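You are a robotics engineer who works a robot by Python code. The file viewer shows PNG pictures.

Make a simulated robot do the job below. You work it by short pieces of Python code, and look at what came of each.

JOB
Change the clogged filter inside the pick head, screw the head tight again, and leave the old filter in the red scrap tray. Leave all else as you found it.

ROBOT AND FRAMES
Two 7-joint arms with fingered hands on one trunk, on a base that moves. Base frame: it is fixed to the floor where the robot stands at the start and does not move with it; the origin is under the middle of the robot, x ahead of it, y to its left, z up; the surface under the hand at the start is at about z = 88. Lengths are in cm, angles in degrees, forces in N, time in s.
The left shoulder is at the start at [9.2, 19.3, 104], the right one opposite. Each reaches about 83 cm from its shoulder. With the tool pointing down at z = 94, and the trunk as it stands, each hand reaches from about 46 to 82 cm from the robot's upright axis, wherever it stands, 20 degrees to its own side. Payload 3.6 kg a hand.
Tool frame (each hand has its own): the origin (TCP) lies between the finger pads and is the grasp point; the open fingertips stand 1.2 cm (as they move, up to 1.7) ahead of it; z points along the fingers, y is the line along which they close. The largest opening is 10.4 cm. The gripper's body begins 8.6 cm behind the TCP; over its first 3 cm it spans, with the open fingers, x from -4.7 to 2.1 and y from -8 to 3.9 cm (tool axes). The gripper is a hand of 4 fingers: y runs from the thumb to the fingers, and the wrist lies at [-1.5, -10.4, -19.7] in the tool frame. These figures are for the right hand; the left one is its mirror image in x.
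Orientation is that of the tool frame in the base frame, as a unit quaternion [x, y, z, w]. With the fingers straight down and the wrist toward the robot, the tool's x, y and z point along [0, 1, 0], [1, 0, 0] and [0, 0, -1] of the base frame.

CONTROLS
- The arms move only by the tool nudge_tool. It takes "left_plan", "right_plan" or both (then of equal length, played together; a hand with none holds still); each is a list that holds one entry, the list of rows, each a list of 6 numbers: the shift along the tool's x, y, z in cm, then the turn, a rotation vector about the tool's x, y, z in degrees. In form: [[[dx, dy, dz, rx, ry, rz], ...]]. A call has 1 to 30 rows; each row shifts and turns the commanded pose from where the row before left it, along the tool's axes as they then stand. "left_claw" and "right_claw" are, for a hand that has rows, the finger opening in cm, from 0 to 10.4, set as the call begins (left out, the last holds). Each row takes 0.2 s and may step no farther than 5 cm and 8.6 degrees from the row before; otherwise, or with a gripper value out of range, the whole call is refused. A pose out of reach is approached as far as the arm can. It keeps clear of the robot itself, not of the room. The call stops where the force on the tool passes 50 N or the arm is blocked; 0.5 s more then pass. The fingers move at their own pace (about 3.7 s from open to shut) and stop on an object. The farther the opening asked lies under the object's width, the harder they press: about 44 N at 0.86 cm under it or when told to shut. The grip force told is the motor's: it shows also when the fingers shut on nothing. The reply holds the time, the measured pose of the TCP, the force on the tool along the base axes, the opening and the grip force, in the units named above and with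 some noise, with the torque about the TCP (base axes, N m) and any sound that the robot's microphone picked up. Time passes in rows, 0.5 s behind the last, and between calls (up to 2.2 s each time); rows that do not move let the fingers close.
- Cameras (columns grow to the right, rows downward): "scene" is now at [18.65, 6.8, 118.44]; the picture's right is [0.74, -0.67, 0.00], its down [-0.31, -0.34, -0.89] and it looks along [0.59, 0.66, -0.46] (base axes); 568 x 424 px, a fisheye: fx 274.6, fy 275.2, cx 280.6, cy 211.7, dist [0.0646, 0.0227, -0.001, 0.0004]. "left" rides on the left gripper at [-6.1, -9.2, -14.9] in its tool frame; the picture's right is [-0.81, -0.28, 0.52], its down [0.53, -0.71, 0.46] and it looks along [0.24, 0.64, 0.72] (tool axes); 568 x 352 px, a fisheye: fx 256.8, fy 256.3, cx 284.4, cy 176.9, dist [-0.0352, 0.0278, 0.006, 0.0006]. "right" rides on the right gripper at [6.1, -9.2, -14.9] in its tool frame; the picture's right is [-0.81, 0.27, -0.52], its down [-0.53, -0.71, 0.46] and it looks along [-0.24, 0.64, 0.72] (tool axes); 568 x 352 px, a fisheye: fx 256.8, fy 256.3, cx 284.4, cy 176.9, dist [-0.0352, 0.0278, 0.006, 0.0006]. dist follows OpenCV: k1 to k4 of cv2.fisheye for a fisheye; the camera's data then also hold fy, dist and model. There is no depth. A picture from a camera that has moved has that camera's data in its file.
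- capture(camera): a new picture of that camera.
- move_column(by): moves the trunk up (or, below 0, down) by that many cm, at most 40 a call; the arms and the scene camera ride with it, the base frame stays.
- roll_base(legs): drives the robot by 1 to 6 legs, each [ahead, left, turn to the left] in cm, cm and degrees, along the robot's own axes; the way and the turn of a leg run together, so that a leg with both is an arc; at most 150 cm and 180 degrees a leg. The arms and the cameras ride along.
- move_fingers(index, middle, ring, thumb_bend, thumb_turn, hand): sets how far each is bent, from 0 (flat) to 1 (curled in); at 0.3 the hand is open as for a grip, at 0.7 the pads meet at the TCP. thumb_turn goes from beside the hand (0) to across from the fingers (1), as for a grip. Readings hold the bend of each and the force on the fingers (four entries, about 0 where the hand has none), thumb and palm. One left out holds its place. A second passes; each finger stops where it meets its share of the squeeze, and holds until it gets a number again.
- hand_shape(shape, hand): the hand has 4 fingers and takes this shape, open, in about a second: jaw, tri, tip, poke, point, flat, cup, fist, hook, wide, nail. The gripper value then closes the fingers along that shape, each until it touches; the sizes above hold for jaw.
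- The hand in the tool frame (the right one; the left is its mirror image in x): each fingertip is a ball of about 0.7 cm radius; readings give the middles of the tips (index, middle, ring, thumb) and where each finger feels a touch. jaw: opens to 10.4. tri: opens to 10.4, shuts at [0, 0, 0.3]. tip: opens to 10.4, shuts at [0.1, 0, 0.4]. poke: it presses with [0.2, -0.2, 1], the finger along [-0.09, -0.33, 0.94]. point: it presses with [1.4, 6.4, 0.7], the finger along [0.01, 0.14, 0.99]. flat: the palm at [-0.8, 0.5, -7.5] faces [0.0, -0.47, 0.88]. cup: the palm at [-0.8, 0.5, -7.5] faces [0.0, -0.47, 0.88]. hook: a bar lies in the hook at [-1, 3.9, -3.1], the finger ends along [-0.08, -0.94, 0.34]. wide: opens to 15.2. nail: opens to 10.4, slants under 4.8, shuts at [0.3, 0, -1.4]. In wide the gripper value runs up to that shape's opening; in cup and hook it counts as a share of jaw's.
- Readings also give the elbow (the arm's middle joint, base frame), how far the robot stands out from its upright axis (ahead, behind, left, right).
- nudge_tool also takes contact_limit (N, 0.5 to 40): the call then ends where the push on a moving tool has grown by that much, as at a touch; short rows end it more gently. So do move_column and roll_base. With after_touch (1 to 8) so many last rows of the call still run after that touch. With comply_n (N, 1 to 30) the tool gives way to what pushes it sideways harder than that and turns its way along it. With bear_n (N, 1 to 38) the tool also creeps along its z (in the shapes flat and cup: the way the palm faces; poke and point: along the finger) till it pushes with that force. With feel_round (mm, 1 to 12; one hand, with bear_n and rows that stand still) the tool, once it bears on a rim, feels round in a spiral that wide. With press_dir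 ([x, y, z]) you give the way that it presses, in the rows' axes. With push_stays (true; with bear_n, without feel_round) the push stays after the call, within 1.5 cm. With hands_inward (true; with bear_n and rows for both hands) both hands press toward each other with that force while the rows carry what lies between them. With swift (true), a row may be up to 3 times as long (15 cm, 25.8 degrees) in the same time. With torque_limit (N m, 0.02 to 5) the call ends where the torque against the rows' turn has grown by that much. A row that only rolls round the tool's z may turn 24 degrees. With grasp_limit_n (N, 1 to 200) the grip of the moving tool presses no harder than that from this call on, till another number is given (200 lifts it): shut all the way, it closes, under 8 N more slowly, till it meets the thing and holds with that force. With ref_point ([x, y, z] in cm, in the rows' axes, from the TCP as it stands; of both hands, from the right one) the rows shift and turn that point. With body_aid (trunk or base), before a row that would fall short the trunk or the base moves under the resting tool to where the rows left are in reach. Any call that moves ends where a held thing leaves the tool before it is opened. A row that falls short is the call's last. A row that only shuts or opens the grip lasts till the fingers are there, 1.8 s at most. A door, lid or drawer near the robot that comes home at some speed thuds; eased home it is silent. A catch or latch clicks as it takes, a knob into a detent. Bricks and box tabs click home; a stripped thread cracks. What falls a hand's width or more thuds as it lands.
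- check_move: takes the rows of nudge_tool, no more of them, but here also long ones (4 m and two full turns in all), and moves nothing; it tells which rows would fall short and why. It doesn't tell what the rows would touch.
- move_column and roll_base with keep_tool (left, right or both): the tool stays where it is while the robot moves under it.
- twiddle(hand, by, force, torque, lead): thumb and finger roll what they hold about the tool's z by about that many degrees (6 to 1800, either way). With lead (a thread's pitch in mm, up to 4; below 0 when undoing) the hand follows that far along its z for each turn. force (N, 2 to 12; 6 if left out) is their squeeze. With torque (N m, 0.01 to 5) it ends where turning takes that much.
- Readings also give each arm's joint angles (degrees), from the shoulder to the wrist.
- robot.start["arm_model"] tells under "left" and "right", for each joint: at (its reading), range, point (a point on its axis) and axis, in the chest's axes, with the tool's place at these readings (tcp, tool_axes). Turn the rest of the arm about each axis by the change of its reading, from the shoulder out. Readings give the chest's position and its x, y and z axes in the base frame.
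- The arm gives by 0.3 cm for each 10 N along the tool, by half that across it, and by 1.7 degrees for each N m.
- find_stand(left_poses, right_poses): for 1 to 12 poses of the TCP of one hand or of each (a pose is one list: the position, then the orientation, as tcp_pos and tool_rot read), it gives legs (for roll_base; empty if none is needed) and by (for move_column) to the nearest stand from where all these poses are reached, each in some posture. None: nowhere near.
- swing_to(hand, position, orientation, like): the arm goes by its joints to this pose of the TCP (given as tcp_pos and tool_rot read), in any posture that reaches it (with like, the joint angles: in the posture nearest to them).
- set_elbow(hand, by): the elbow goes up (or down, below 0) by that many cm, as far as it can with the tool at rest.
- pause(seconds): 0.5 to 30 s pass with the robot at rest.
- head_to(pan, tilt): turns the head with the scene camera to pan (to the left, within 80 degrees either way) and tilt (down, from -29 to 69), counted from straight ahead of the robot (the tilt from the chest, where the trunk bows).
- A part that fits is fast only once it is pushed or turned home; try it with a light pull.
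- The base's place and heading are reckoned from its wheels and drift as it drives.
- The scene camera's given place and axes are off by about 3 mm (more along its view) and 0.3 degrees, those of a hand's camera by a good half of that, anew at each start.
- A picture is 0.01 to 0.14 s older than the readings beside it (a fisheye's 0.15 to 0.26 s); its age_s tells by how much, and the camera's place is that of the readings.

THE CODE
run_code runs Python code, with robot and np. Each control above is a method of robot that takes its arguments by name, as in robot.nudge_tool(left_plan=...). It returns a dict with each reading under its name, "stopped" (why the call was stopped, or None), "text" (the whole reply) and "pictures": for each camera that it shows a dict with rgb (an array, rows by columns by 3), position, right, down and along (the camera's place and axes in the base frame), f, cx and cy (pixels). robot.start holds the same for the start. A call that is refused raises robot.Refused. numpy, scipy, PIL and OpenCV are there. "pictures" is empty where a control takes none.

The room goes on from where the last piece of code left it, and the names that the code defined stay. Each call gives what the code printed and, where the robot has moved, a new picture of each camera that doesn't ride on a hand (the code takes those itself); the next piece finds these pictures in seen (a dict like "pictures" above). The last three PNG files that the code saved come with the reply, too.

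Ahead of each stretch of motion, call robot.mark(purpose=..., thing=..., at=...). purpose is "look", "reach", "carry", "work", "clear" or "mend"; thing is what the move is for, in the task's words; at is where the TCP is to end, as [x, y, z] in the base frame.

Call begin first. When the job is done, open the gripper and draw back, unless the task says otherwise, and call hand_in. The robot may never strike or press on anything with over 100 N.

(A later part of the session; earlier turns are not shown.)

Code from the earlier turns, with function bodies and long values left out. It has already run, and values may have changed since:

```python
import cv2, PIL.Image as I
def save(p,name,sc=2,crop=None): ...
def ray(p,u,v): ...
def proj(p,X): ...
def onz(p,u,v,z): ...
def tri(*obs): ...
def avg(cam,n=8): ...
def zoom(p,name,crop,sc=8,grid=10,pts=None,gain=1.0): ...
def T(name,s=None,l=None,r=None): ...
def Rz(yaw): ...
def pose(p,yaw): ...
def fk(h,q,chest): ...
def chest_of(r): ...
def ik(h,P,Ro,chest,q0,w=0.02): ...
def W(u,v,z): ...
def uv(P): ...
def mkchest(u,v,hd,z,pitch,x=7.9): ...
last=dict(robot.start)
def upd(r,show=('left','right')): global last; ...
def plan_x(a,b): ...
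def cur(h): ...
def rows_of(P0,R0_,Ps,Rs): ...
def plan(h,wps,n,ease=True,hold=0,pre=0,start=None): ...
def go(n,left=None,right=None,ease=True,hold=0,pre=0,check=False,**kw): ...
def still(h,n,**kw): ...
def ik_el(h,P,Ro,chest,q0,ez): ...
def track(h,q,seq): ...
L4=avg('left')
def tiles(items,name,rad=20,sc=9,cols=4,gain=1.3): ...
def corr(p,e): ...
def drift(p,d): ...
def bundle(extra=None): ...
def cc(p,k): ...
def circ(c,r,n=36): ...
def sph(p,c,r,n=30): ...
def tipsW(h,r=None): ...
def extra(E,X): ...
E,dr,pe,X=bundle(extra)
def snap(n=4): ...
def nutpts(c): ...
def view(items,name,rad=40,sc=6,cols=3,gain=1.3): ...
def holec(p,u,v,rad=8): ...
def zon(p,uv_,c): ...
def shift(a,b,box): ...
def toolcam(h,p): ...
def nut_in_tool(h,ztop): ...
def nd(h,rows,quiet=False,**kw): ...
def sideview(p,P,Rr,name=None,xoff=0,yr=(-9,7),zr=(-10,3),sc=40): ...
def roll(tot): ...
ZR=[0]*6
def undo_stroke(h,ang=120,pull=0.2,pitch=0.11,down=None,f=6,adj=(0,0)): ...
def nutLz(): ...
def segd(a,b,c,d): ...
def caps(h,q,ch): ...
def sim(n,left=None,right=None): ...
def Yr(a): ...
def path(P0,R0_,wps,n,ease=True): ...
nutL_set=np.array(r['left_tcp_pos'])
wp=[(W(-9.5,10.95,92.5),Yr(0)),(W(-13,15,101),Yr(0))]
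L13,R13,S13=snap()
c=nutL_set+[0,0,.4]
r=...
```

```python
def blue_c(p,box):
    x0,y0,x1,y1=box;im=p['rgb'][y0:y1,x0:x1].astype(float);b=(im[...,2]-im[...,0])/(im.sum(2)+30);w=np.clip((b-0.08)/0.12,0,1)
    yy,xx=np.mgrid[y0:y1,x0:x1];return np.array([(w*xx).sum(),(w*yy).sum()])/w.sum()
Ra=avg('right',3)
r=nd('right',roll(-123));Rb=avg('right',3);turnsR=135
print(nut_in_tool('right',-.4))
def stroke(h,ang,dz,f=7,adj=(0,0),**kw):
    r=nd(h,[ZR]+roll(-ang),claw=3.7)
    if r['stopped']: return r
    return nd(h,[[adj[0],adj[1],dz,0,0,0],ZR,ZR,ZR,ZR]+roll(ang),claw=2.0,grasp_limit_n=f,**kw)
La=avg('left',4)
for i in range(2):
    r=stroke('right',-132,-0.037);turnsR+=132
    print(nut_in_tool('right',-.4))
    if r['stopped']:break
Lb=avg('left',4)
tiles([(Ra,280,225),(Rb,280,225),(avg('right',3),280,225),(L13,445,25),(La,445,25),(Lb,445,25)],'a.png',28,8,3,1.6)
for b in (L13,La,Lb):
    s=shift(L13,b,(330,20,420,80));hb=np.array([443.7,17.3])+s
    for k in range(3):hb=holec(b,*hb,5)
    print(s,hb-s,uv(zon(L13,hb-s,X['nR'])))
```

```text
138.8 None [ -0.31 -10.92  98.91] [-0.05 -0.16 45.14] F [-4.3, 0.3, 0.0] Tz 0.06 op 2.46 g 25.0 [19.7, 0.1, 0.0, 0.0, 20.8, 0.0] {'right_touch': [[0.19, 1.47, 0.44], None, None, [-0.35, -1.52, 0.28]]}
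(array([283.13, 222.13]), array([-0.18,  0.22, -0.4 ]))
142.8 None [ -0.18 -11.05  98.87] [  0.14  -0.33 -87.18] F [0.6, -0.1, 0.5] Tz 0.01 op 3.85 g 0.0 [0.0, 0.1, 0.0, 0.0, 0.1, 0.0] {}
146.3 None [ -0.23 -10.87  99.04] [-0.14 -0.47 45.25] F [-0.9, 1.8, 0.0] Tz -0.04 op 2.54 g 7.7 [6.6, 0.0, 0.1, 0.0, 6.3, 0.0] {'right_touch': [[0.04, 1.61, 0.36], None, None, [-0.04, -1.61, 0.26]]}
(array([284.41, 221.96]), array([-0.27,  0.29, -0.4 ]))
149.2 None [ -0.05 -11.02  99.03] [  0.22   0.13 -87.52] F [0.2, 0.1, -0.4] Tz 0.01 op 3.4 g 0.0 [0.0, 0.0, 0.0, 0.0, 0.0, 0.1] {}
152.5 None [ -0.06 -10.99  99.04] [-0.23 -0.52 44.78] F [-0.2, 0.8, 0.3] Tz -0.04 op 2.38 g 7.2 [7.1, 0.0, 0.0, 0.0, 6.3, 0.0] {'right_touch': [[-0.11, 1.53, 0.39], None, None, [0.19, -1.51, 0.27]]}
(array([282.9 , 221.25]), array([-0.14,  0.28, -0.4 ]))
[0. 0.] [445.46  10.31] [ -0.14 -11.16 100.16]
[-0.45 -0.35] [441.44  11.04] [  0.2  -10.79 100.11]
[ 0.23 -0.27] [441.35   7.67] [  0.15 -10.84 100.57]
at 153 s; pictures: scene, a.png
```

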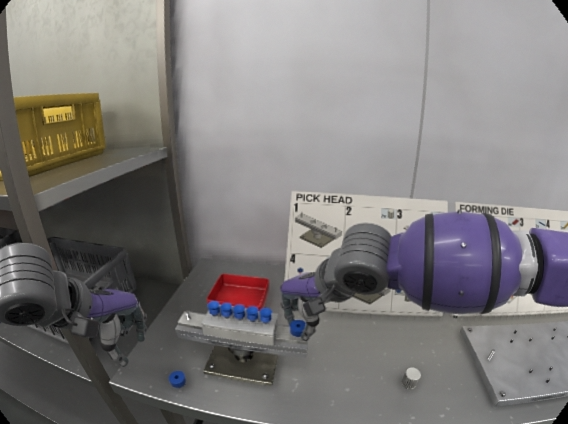

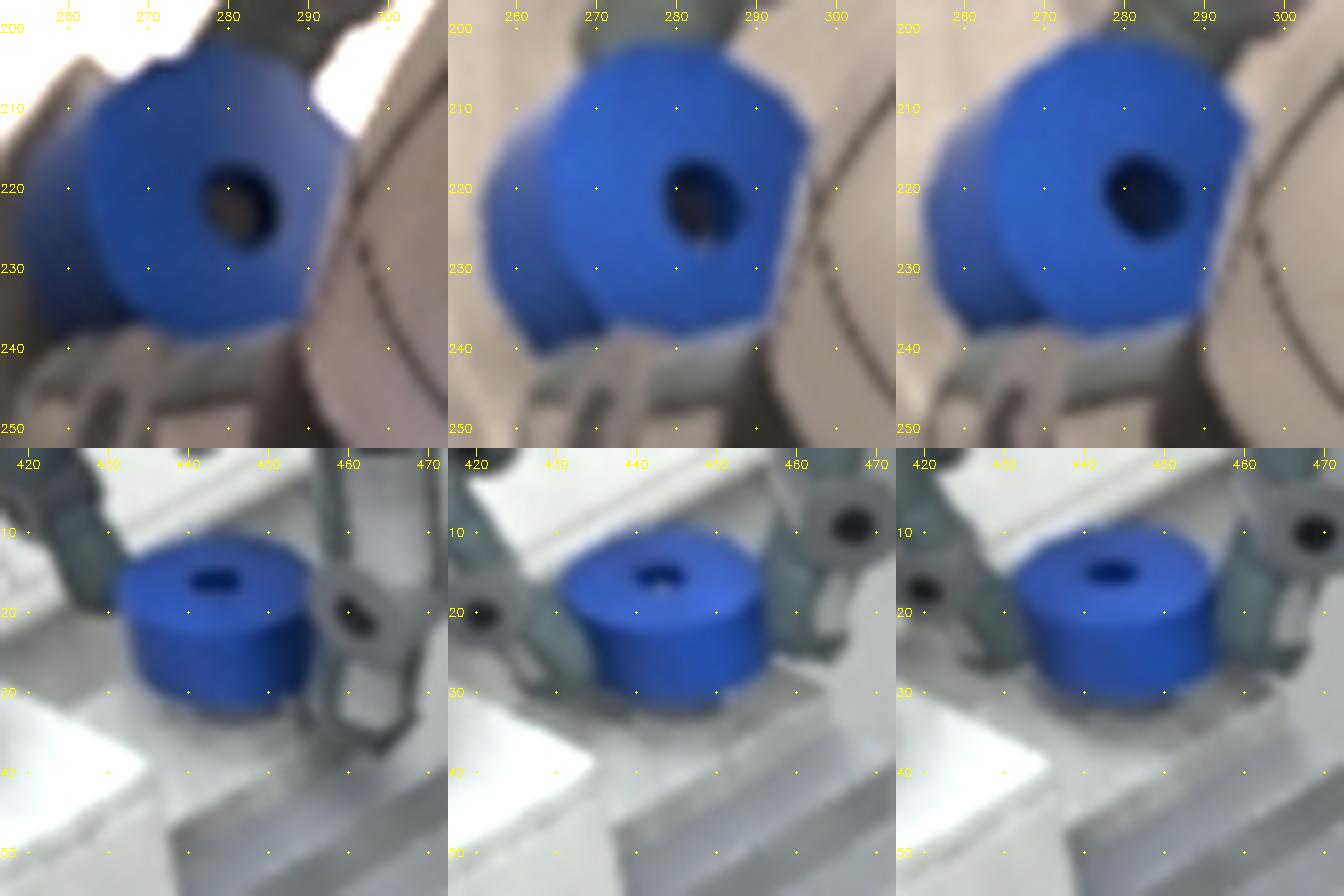

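```python
for i in range(8):
    r=stroke('right',-132,-0.037-(0.08 if i==0 else 0),f=6);turnsR+=132
    print('  ',turnsR,nut_in_tool('right',-.4))
    if r['stopped'] or np.abs(r['right_wrist_force']).max()>7:break
else:
    La=avg('left',4)
    r=nd('right',[[0,0,-.25,0,0,0],ZR,ZR]);print(nut_in_tool('right',-.4))
Lb=avg('left',4)
tiles([(L13,445,25),(La,445,25),(Lb,445,25)],'a.png',28,8,3,1.6)
```

```text
155.4 None [ -0.05 -10.98  99.05] [  0.09   0.24 -87.64] F [0.4, 0.3, -0.1] Tz -0.01 op 3.72 g 0.1 [0.0, 0.0, 0.0, 0.0, 0.0, 0.0] {}
158.2 None [ -0.06 -10.97  99.  ] [-0.19 -0.37 45.03] F [-2.7, 0.3, -0.8] Tz -0.02 op 2.71 g 6.5 [4.5, 0.0, 0.1, 0.0, 5.6, 0.1] {'right_touch': [[-0.06, 1.45, 0.43], None, None, [0.22, -1.5, 0.33]]}
   531 (array([284.37, 221.95]), array([-0.27,  0.29, -0.4 ]))
161.1 None [ -0.01 -10.99  99.05] [  0.45   0.16 -87.52] F [0.2, -0.2, 0.1] Tz 0.0 op 3.61 g 0.0 [0.0, 0.0, 0.0, 0.1, 0.0, 0.1] {}
164.5 None [ -0.14 -11.05  99.11] [-0.36 -0.07 44.92] F [-0.8, 0.2, -0.2] Tz -0.01 op 2.79 g 6.3 [4.9, 0.0, 0.0, 0.0, 6.1, 0.0] {'right_touch': [[0.06, 1.57, 0.31], None, None, [0.14, -1.46, 0.24]]}
   663 (array([282.74, 220.6 ]), array([-0.11,  0.32, -0.4 ]))
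167.5 None [ -0.06 -11.1   99.04] [  0.12  -0.1  -87.52] F [0.0, 0.3, 0.6] Tz -0.02 op 3.69 g 0.0 [0.0, 0.0, 0.0, 0.0, 0.1, 0.1] {}
171.0 None [ -0.09 -10.99  99.16] [-0.36 -0.07 45.03] F [-2.5, -0.7, -0.1] Tz -0.01 op 2.42 g 6.1 [4.9, 0.0, 0.0, 0.0, 7.7, 0.1] {'right_touch': [[0.02, 1.53, 0.39], None, None, [-0.02, -1.49, 0.33]]}
   795 (array([283.25, 221.45]), array([-0.17,  0.28, -0.4 ]))
173.9 None [ -0.08 -10.98  99.04] [  0.23   0.02 -87.52] F [-0.1, 1.0, -0.8] Tz -0.02 op 3.71 g 0.1 [0.0, 0.0, 0.1, 0.0, 0.0, 0.1] {}
177.4 None [ -0.07 -11.    99.03] [-0.23 -0.52 44.92] F [-1.6, 1.0, 2.3] Tz -0.01 op 2.75 g 6.1 [5.3, 0.0, 0.0, 0.0, 5.4, 0.0] {'right_touch': [[0.13, 1.51, 0.36], None, None, [0.02, -1.59, 0.33]]}
   927 (array([282.73, 222.21]), array([-0.15,  0.2 , -0.4 ]))
180.3 None [ -0.14 -11.06  99.26] [  0.25  -0.21 -87.41] F [0.1, 0.6, -0.3] Tz -0.03 op 3.68 g 0.1 [0.1, 0.0, 0.1, 0.0, 0.0, 0.0] {}
183.5 None [ -0.17 -10.99  99.2 ] [-0.14 -0.47 45.25] F [-0.4, 1.8, -0.1] Tz 0.02 op 2.58 g 6.0 [5.8, 0.0, 0.0, 0.1, 5.8, 0.0] {'right_touch': [[0.04, 1.56, 0.41], None, None, [-0.06, -1.61, 0.31]]}
   1059 (array([283.39, 222.66]), array([-0.21,  0.19, -0.4 ]))
186.4 None [ -0.17 -11.16  99.31] [  0.35  -0.08 -87.18] F [0.9, -0.2, -0.2] Tz -0.02 op 3.57 g 0.1 [0.1, 0.0, 0.1, 0.0, 0.0, 0.0] {}
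189.7 None [ -0.2  -11.01  99.32] [-0.39 -0.48 45.5 ] F [-1.2, 2.2, -0.7] Tz -0.04 op 2.78 g 6.2 [5.2, 0.0, 0.0, 0.1, 4.3, 0.0] {'right_touch': [[0.07, 1.52, 0.4], None, None, [0.07, -1.45, 0.28]]}
   1191 (array([283.35, 221.5 ]), array([-0.18,  0.28, -0.4 ]))
192.5 None [  0.03 -11.07  99.35] [  0.34   0.03 -87.41] F [-0.1, 0.1, 0.3] Tz -0.01 op 3.79 g 0.0 [0.0, 0.0, 0.0, 0.1, 0.1, 0.0] {}
196.1 None [ -0.14 -11.    99.36] [-0.25 -0.27 45.03] F [-1.4, 1.0, -0.4] Tz -0.05 op 2.85 g 5.9 [5.0, 0.0, 0.0, 0.0, 5.4, 0.0] {'right_touch': [[0.03, 1.5, 0.41], None, None, [-0.13, -1.56, 0.31]]}
   1323 (array([283.26, 222.01]), array([-0.18,  0.24, -0.4 ]))
198.8 None [ -0.13 -11.01  99.37] [  0.23   0.02 -87.41] F [0.0, 0.1, -0.8] Tz -0.01 op 3.87 g 0.1 [0.0, 0.0, 0.0, 0.0, 0.0, 0.1] {}
202.3 None [ -0.32 -11.    99.34] [-0.2  -0.11 44.89] F [-1.8, 1.0, -2.2] Tz -0.02 op 2.99 g 6.4 [4.5, 0.0, 0.1, 0.1, 5.4, 0.0] {'right_touch': [[-0.03, 1.59, 0.36], None, None, [0.02, -1.49, 0.27]]}
   1455 (array([285.98, 222.01]), array([-0.39,  0.35, -0.4 ]))
202.9 None [ -0.35 -10.87  99.5 ] [-0.15 -0.21 44.92] F [-1.6, 3.2, -1.7] Tz -0.03 op 2.64 g 6.4 [5.2, 0.0, 0.1, 0.1, 4.3, 0.0] {'right_mean force': [-1.43, 2.72, -1.78], 'right_touch': [[-0.01, 1.67, 0.42], None, None, [-0.07, -1.54, 0.36]]}
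(array([284.44, 221.92]), array([-0.27,  0.29, -0.4 ]))
at 203 s; pictures: scene, a.png
```

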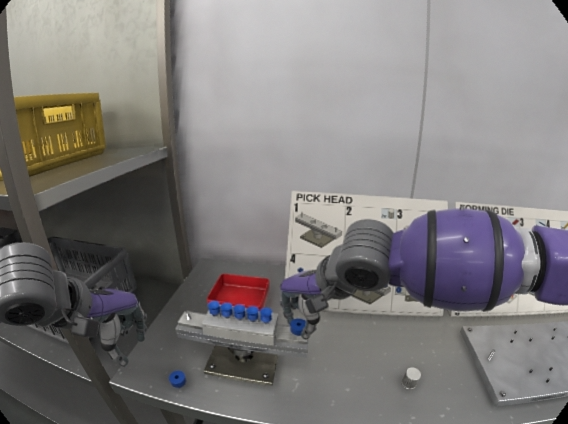

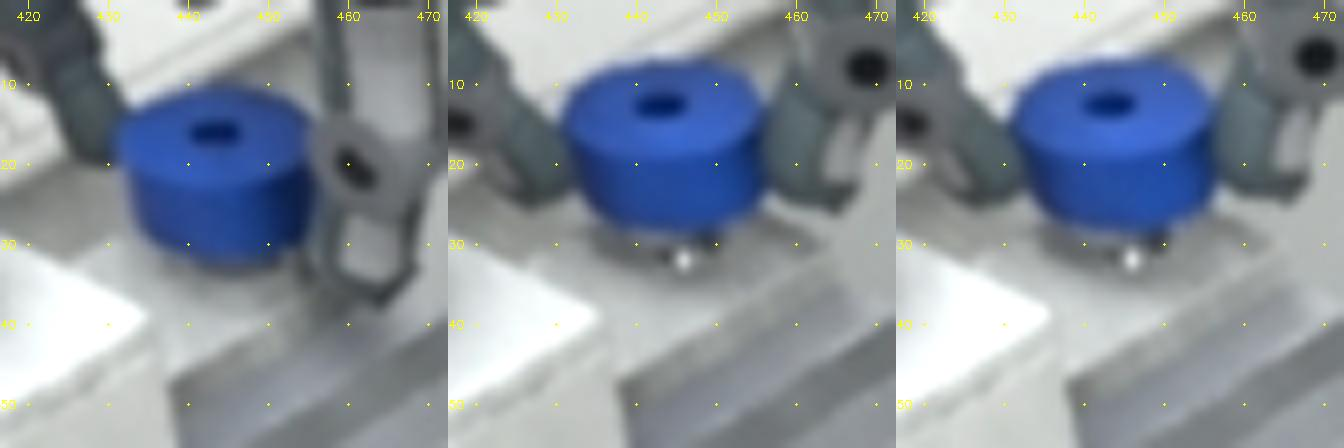

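```python
r=stroke('right',-132,0.2,f=6);turnsR+=132
print('  ',turnsR,nut_in_tool('right',-.4))
La=avg('left',4)
r=nd('right',[[0,0,-.3,0,0,0],ZR,ZR]);print(nut_in_tool('right',-.4))
Lb=avg('left',4)
tiles([(L13,445,25),(La,445,25),(Lb,445,25)],'a.png',28,8,3,1.6)
```

```text
205.9 None [ -0.14 -11.29  99.42] [  0.24  -0.09 -87.52] F [-0.8, -1.1, -0.2] Tz 0.03 op 3.52 g 0.0 [0.0, 0.0, 0.1, 0.0, 0.0, 0.1] {}
209.0 None [ -0.23 -10.83  99.38] [-0.2  -0.11 45.25] F [-2.9, 2.5, -0.2] Tz -0.04 op 2.75 g 6.1 [5.8, 0.1, 0.1, 0.0, 5.7, 0.0] {'right_touch': [[-0.14, 1.46, 0.29], None, None, [0.03, -1.59, 0.3]]}
   1587 (array([291.46, 224.82]), array([-0.87,  0.39, -0.4 ]))
209.6 None [ -0.28 -10.91  99.68] [-0.15 -0.21 45.28] F [-2.6, 1.3, -1.5] Tz -0.03 op 2.75 g 6.0 [5.8, 0.0, 0.0, 0.0, 5.5, 0.1] {'right_mean force': [-3.09, 1.75, -1.01], 'right_touch': [[-0.16, 1.5, 0.39], None, None, [-0.03, -1.64, 0.37]]}
(array([289.38, 224.36]), array([-0.7 ,  0.33, -0.4 ]))
at 210 s; pictures: scene, a.png
```

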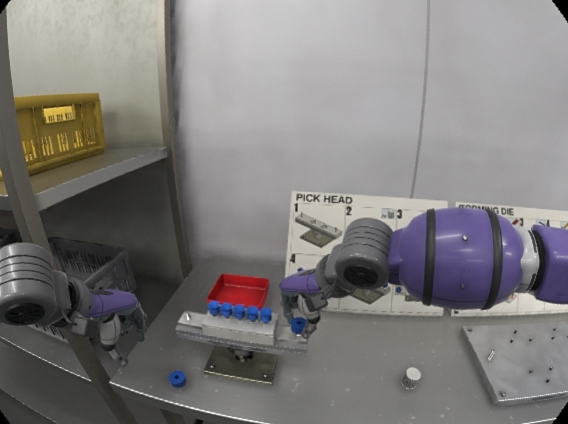

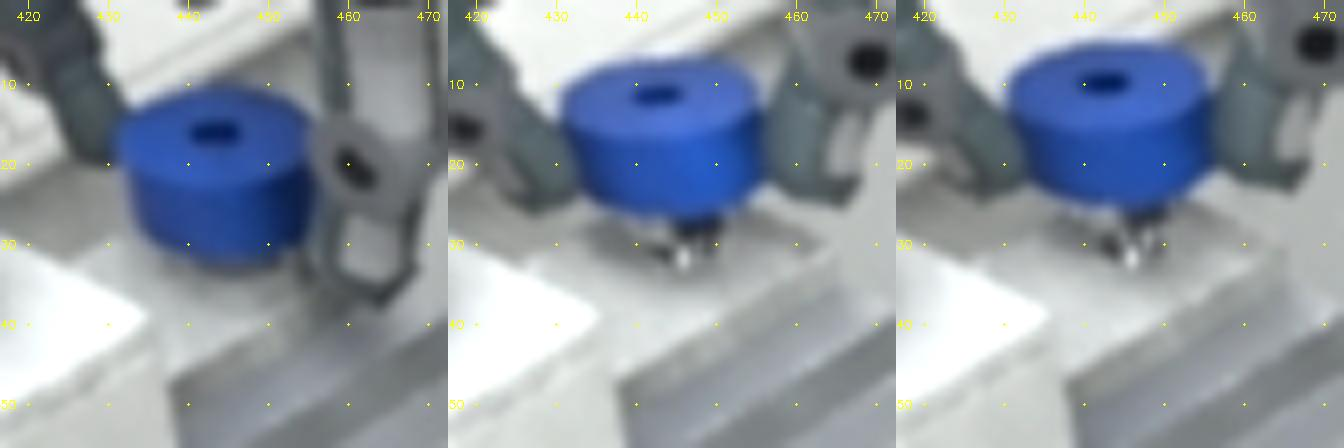

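```python
L14,R14,S14=snap()
print(nut_in_tool('right',-.4),last['right_fingertips'],last['right_bend'],last['right_joint angles'],last['right_wrist_torque'])
P,Rr=cur('right');tp=tipsW('right')
c=W(0,-11,100.0)
view([(p,c-[0,0,.7],np.vstack([nutpts(c),sph(p,tp[0],.6,14),sph(p,tp[3],.7,14)])) for p in (L14,R14,S14)],'a.png',40,6,gain=1.5)
tiles([(Rb,280,225),(R14,280,225)],'b.png',45,7,2,1.5)
```

```text
(array([289.43, 224.38]), array([-0.7 ,  0.33, -0.4 ])) [[0.01, 1.93, 0.45], [-0.8, -0.21, -5.76], [-2.49, -0.5, -6.5], [0.05, -2.18, 0.34]] [0.6, 1.0, 1.0, 0.59, 1.0] [122.9, 24.1, -103.1, 97.6, -104.7, 47.2, -144.6] [0.04, 0.0, -0.03]
at 210 s; pictures: a.png, b.png
```

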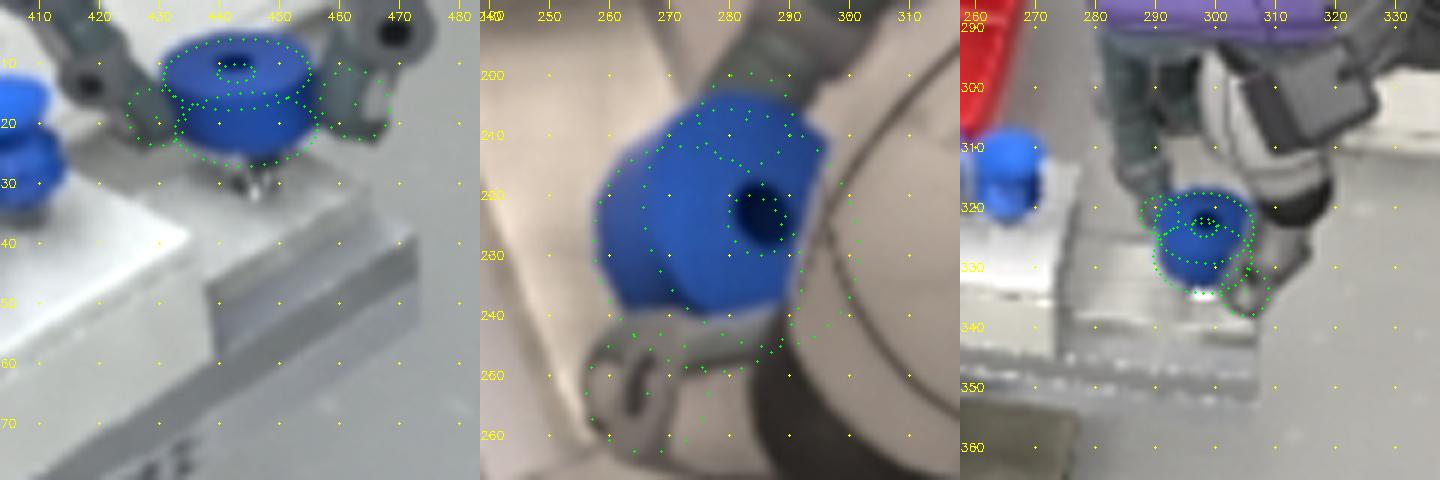

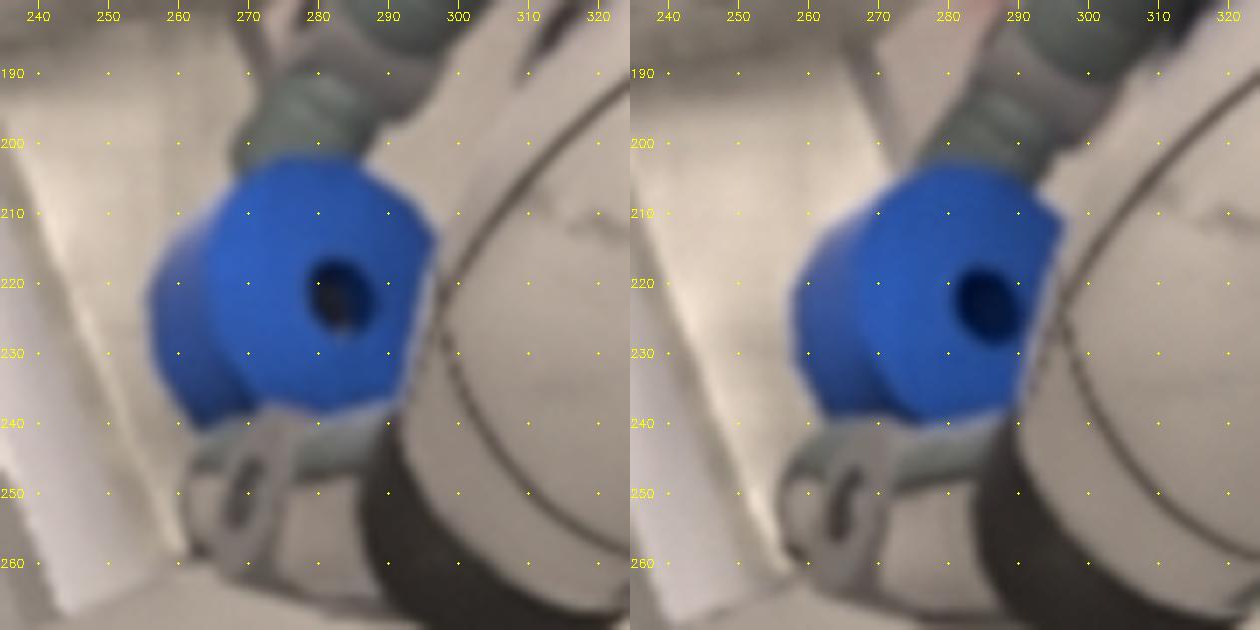

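```python
robot.mark(purpose='carry',thing='right thumb nut',at=list(W(-8,-18,89.7)))
r=nd('right',[[0.15,0,-.1,0,0,0],[0.03,0,-.2,0,0,0],ZR])
Ra=avg('right',3);La=avg('left',3)
if np.linalg.norm(r['right_wrist_force'])<2.8:
    r=nd('right',[[0,0,-.5,0,0,0]]*5,contact_limit=5)
L15,R15,S15=snap()
c=np.array(r['right_tcp_pos'])+[0,0,.5]
view([(p,c-[0,0,1.2],nutpts(c)) for p in (L15,R15,S15)],'a.png',40,6,gain=1.5)
tiles([(Ra,280,225),(La,445,25)],'b.png',35,7,2,1.5)
```

```text
210.8 None [ -0.18 -10.88  99.98] [-0.2  -0.11 44.89] F [-1.6, -0.1, -1.3] Tz 0.03 op 2.89 g 3.3 [2.5, 0.0, 0.0, 0.1, 2.9, 0.0] {'right_touch': [[-0.22, 1.41, 0.45], None, None, [-0.12, -1.64, 0.33]]}
212.3 None [ -0.32 -11.   102.55] [-0.2  -0.11 44.89] F [0.4, -0.5, -0.7] Tz -0.03 op 2.87 g 2.8 [2.3, 0.1, 0.1, 0.0, 2.2, 0.0] {'right_touch': [[-0.21, 1.51, 0.43], None, None, [-0.2, -1.58, 0.36]]}
at 212 s; pictures: scene, a.png, b.png
```

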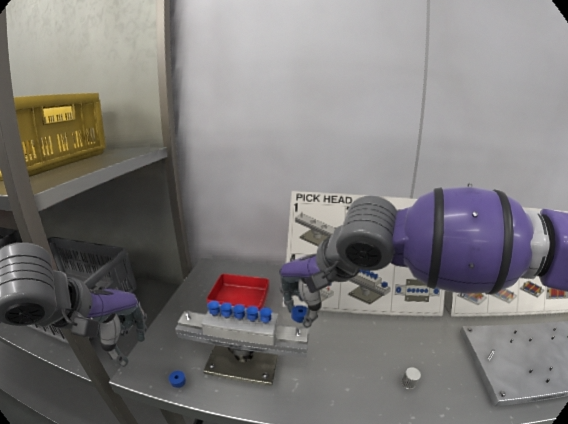

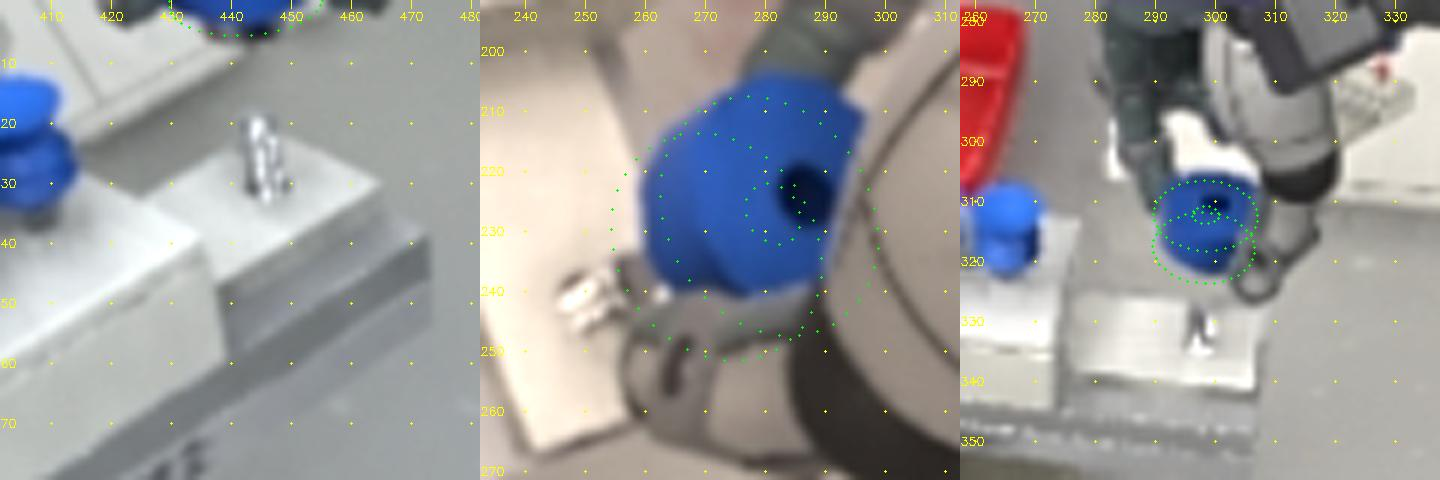

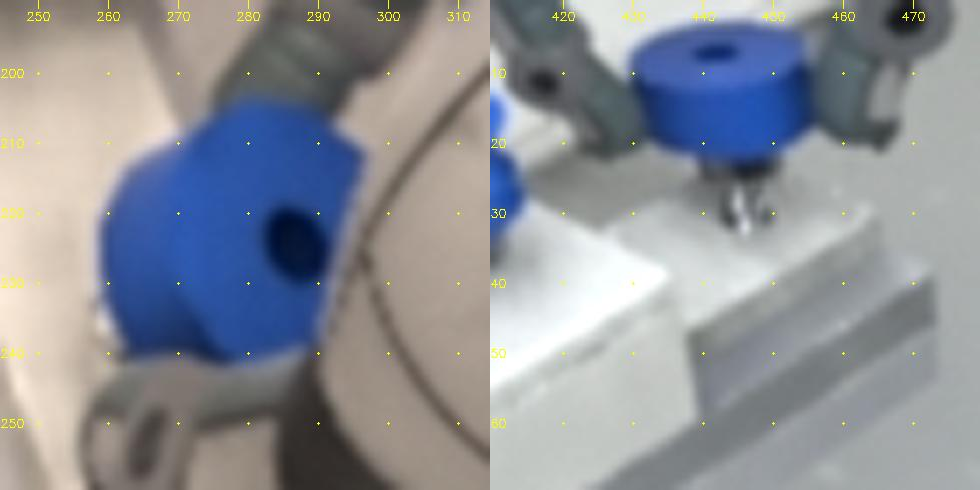

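```python
robot.mark(purpose='carry',thing='right thumb nut',at=list(W(-1,-20,89.6)))
wp=[(W(-0.7,-17.5,101.5),Yr(25)),(W(-1,-20,96),Yr(12)),(W(-1,-20,90.5),Yr(10))]
sim(18,right=wp)
r=go(18,right=wp)
if not r['stopped']:
    r=nd('right',[[0,0,.2,0,0,0]]*2+[[0,0,.12,0,0,0]]*7,contact_limit=2.0)
L16,R16,S16=snap()
c=np.array(r['right_tcp_pos'])+[0,0,.5]
view([(p,c-[0,0,.7],nutpts(c)) for p in (L16,R16,S16)],'a.png',30,8,gain=1.5)
```

```text
right end q [ 115.   32. -110.  109. -135.   61.  -96.] max err 0.0 elbow [-19.94 -49.06 119.94]
post [7.6 7.6 7.6 7.6 7.6 7.6 7.6 7.6 7.6 7.6 7.6 7.6 7.6 7.6 7.6 7.6 7.6 7.6]
arms (np.float64(20.467925433942174), 'cam', 'cam', 0)
t 216.4 stopped: None
   right_touch : [[-0.19, 1.53, 0.43], None, None, [-0.19, -1.54, 0.28]]
   right joints allow a turn about the tool's z of : [160.0, -40.0]
   stops so far : 2
  right pos [50.59 22.18 90.32] uv [ -0.85 -19.99  90.32] rot [ 0.22 -0.13 22.84] F [0.4, -0.5, -0.4] T [0.01, 0.03, 0.02] open 2.87 grip 2.8
     ff [2.2, 0.0, 0.0, 0.1, 2.2, 0.1] tips [[-0.03, 2.01, 0.45], [-0.84, -0.42, -5.4], [-2.52, -0.56, -6.01], [0.04, -2.26, 0.38]] q [115.5, 31.3, -110.9, 108.0, -135.4, 60.1, -96.4] elbow [-20.3  -48.68 120.02]
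219.0 stopped in row 9 (right hand): the force on the tool changed by as much as was asked; the commanded pose now lies on the row's line, as far along as the tool got [ -0.79 -19.88  89.26] [ 0.25 -0.08 10.03] F [-0.1, -0.1, 0.2] Tz 0.0 op 2.87 g 3.2 [1.9, 0.1, 0.0, 0.1, 1.9, 0.0] {'right_touch': [[-0.2, 1.43, 0.32], None, None, [-0.17, -1.66, 0.28]], 'stopped in row 9 (right hand)': "the force on the tool changed by as much as was asked; the commanded pose now lies on the row's line, as far along as the tool got"}
at 219 s; pictures: scene, a.png
```

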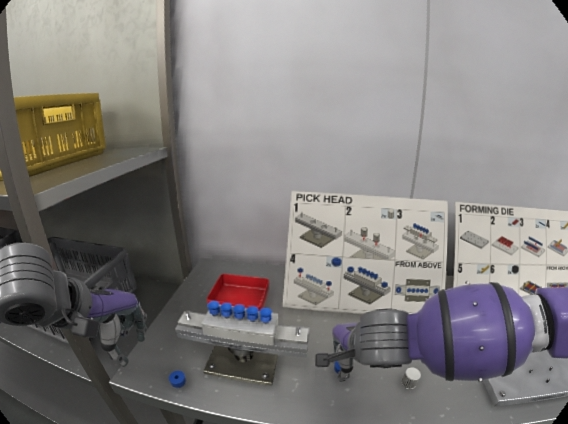

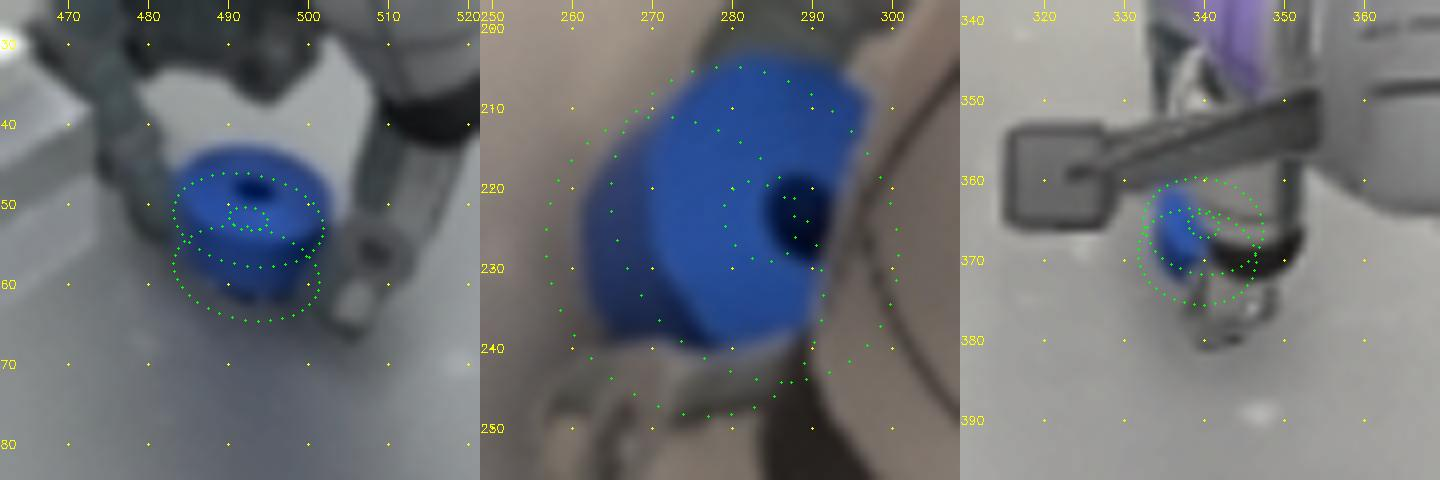

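```python
nutR_set=np.array(r['right_tcp_pos'])
robot.mark(purpose='clear',thing='right thumb nut',at=list(W(-1,-19,99)))
nd('right',[ZR],claw=4.2)
robot.mark(purpose='reach',thing='cover of the pick head',at=list(W(0,0,98.6)))
go(12,right=[(W(-0.8,-19.9,94),Yr(10)),(W(-0.5,-17,103),Yr(5)),(W(0,-8,106),Yr(0))])
upd(robot.hand_shape(shape='tri',hand='right'),['right'])
L17,R17,S17=snap()
save(L17,'a.png',2);save(R17,'b.png',2);zoom(S17,'c.png',(160,230,370,400),5)
```

```text
221.2 None [ -0.83 -19.73  89.33] [ 0.25 -0.08 10.03] F [-0.2, 0.1, -0.8] Tz -0.01 op 4.26 g 0.0 [0.0, 0.0, 0.1, 0.0, 0.1, 0.0] {'right_mean force': [0.07, 0.06, 0.01]}
t 223.9 stopped: None
   right joints allow a turn about the tool's z of : [80.0, -60.0]
   stops so far : 2
  right pos [ 48.81  34.04 105.98] uv [  0.04  -8.03 105.98] rot [-0.14  0.18 12.66] F [-0.1, 0.0, 0.6] T [0.0, 0.01, 0.02] open 4.26 grip 0.2
     ff [0.0, 0.0, 0.1, 0.0, 0.0, 0.1] tips [[-0.03, 2.75, 0.37], [-0.87, -0.45, -4.69], [-2.49, -0.7, -5.61], [-0.02, -2.95, 0.33]] q [130.3, 9.4, -99.2, 93.8, -112.0, 78.9, -92.8] elbow [-17.55 -37.11 128.7 ]
t 224.8 stopped: None
   stops so far : 2
  right pos [ 48.8   34.   105.96] uv [  0.02  -8.06 105.96] rot [ 0.02  0.16 12.75] F [-0.2, -0.5, -0.5] T [-0.03, -0.01, -0.01] open 9.71 grip 0.0
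     ff [0.0, 0.0, 0.1, 0.1, 0.0, 0.0] tips [[0.83, 5.6, 0.37], [-0.93, 5.54, 0.51], [-2.49, -0.7, -5.61], [0.0, -5.87, 0.26]] q [130.3, 9.5, -99.2, 94.0, -112.1, 78.8, -92.7] elbow [-17.55 -37.11 128.7 ]
at 225 s; pictures: scene, a.png, b.png, c.png
```

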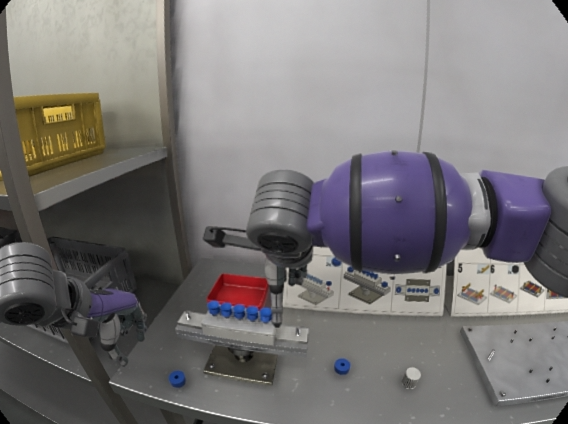

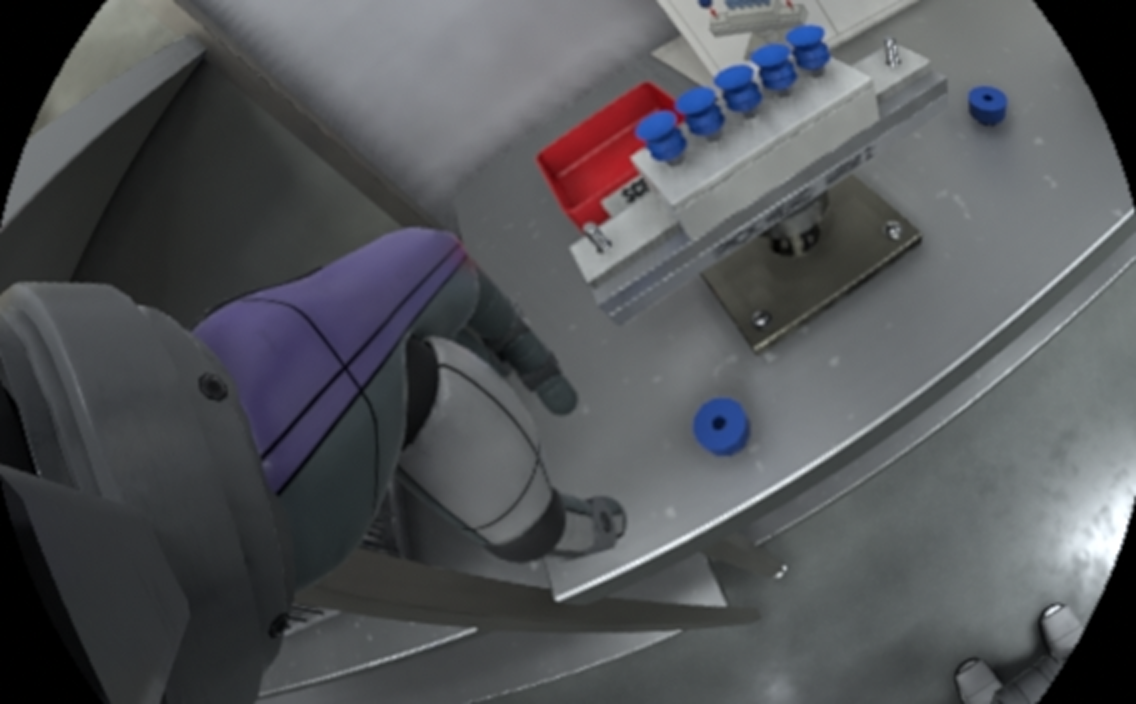

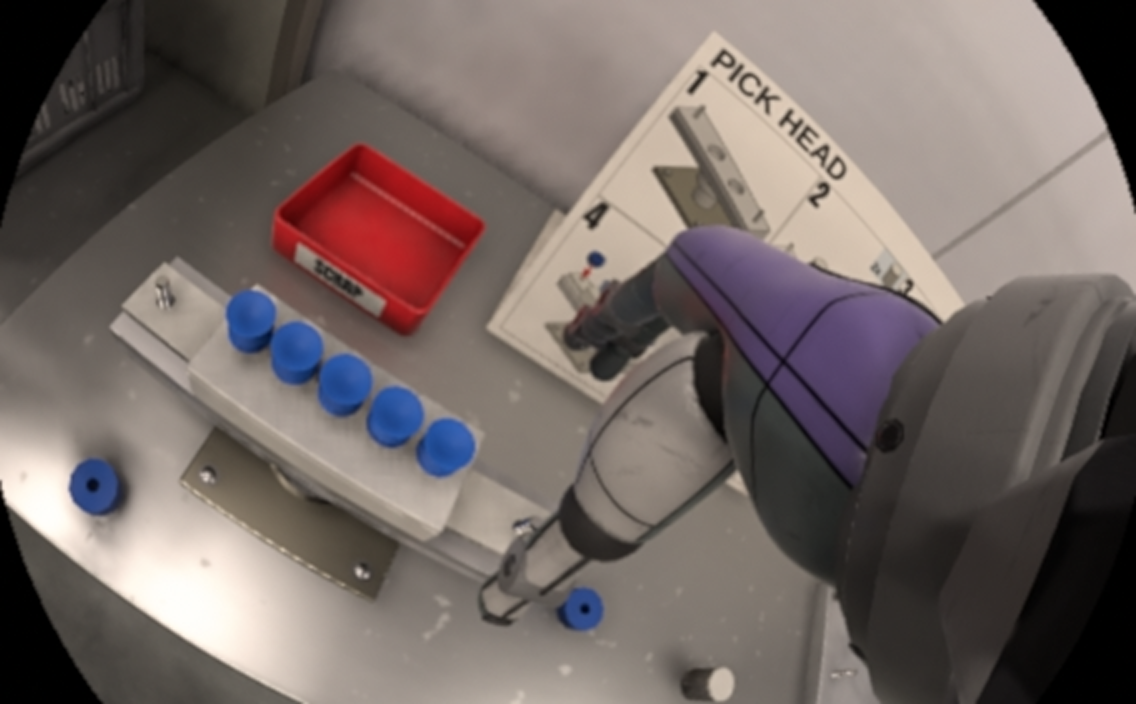

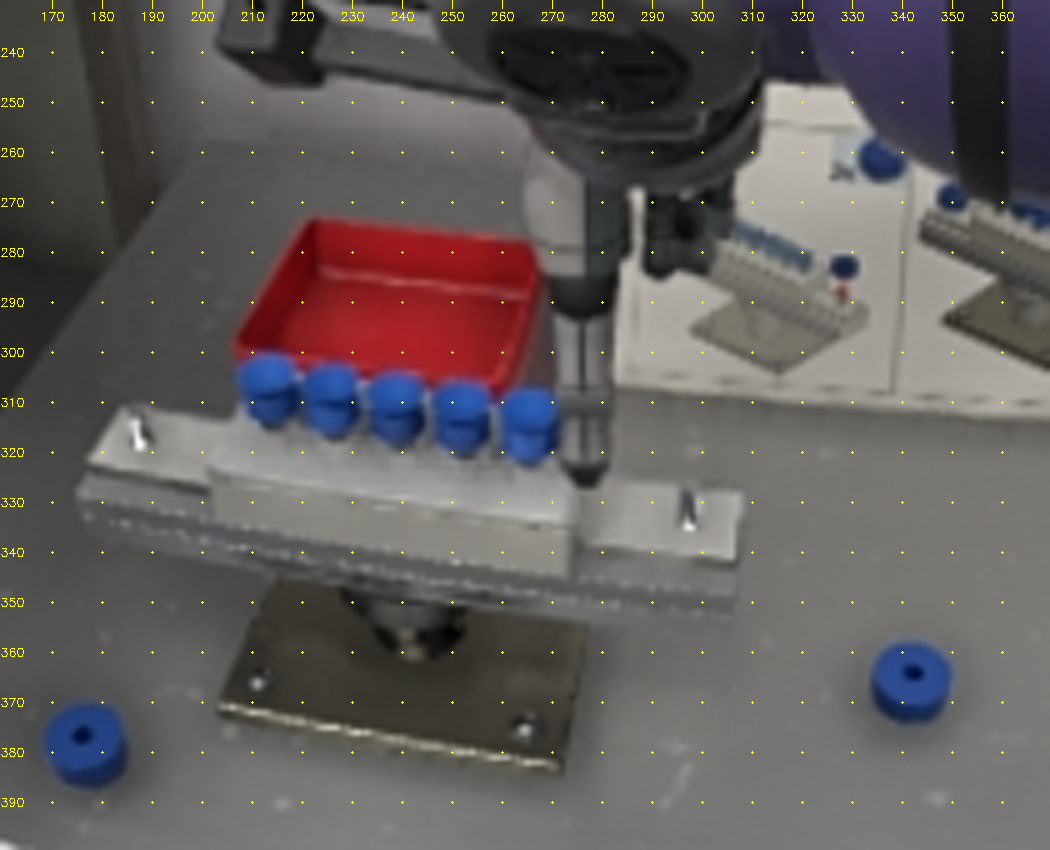

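```python
P4=np.array([49.58,31.45,103.96])
ims=[sideview(cc(L4,'L'),P4,Rz(12.18),xoff=x,yr=(-5,7),zr=(-8,3)) for x in (-0.2,-0.9,-2.5)]
ims2=[sideview(L16,nutR_set,Yr(10),xoff=x,yr=(-5,7),zr=(-8,3)) for x in (-0.2,-0.9,-2.5)]
I.fromarray(np.vstack([np.hstack(ims),np.hstack(ims2)])).save('a.png')
def box(hu,hv,z,n=15):
    t=np.linspace(-1,1,n);return np.array([W(a*hu,b*hv,z) for a in(-1,1) for b in t]+[W(a*hu,b*hv,z) for b in(-1,1) for a in t[::2]])
pts=np.vstack([box(2.65,6.8,99.26),box(2.65,6.8,96.4),box(2.0,12.6,97.2)]+[circ(W(0,s*11,z),.3,8) for s in(-1,1) for z in (97.2,99)])
zoom(L17,'b.png',(270,0,490,175),6,10,pts=pts)
zoom(R17,'c.png',(45,115,300,300),5,10,pts=pts)
```

```text
at 225 s; pictures: a.png, b.png, c.png
```

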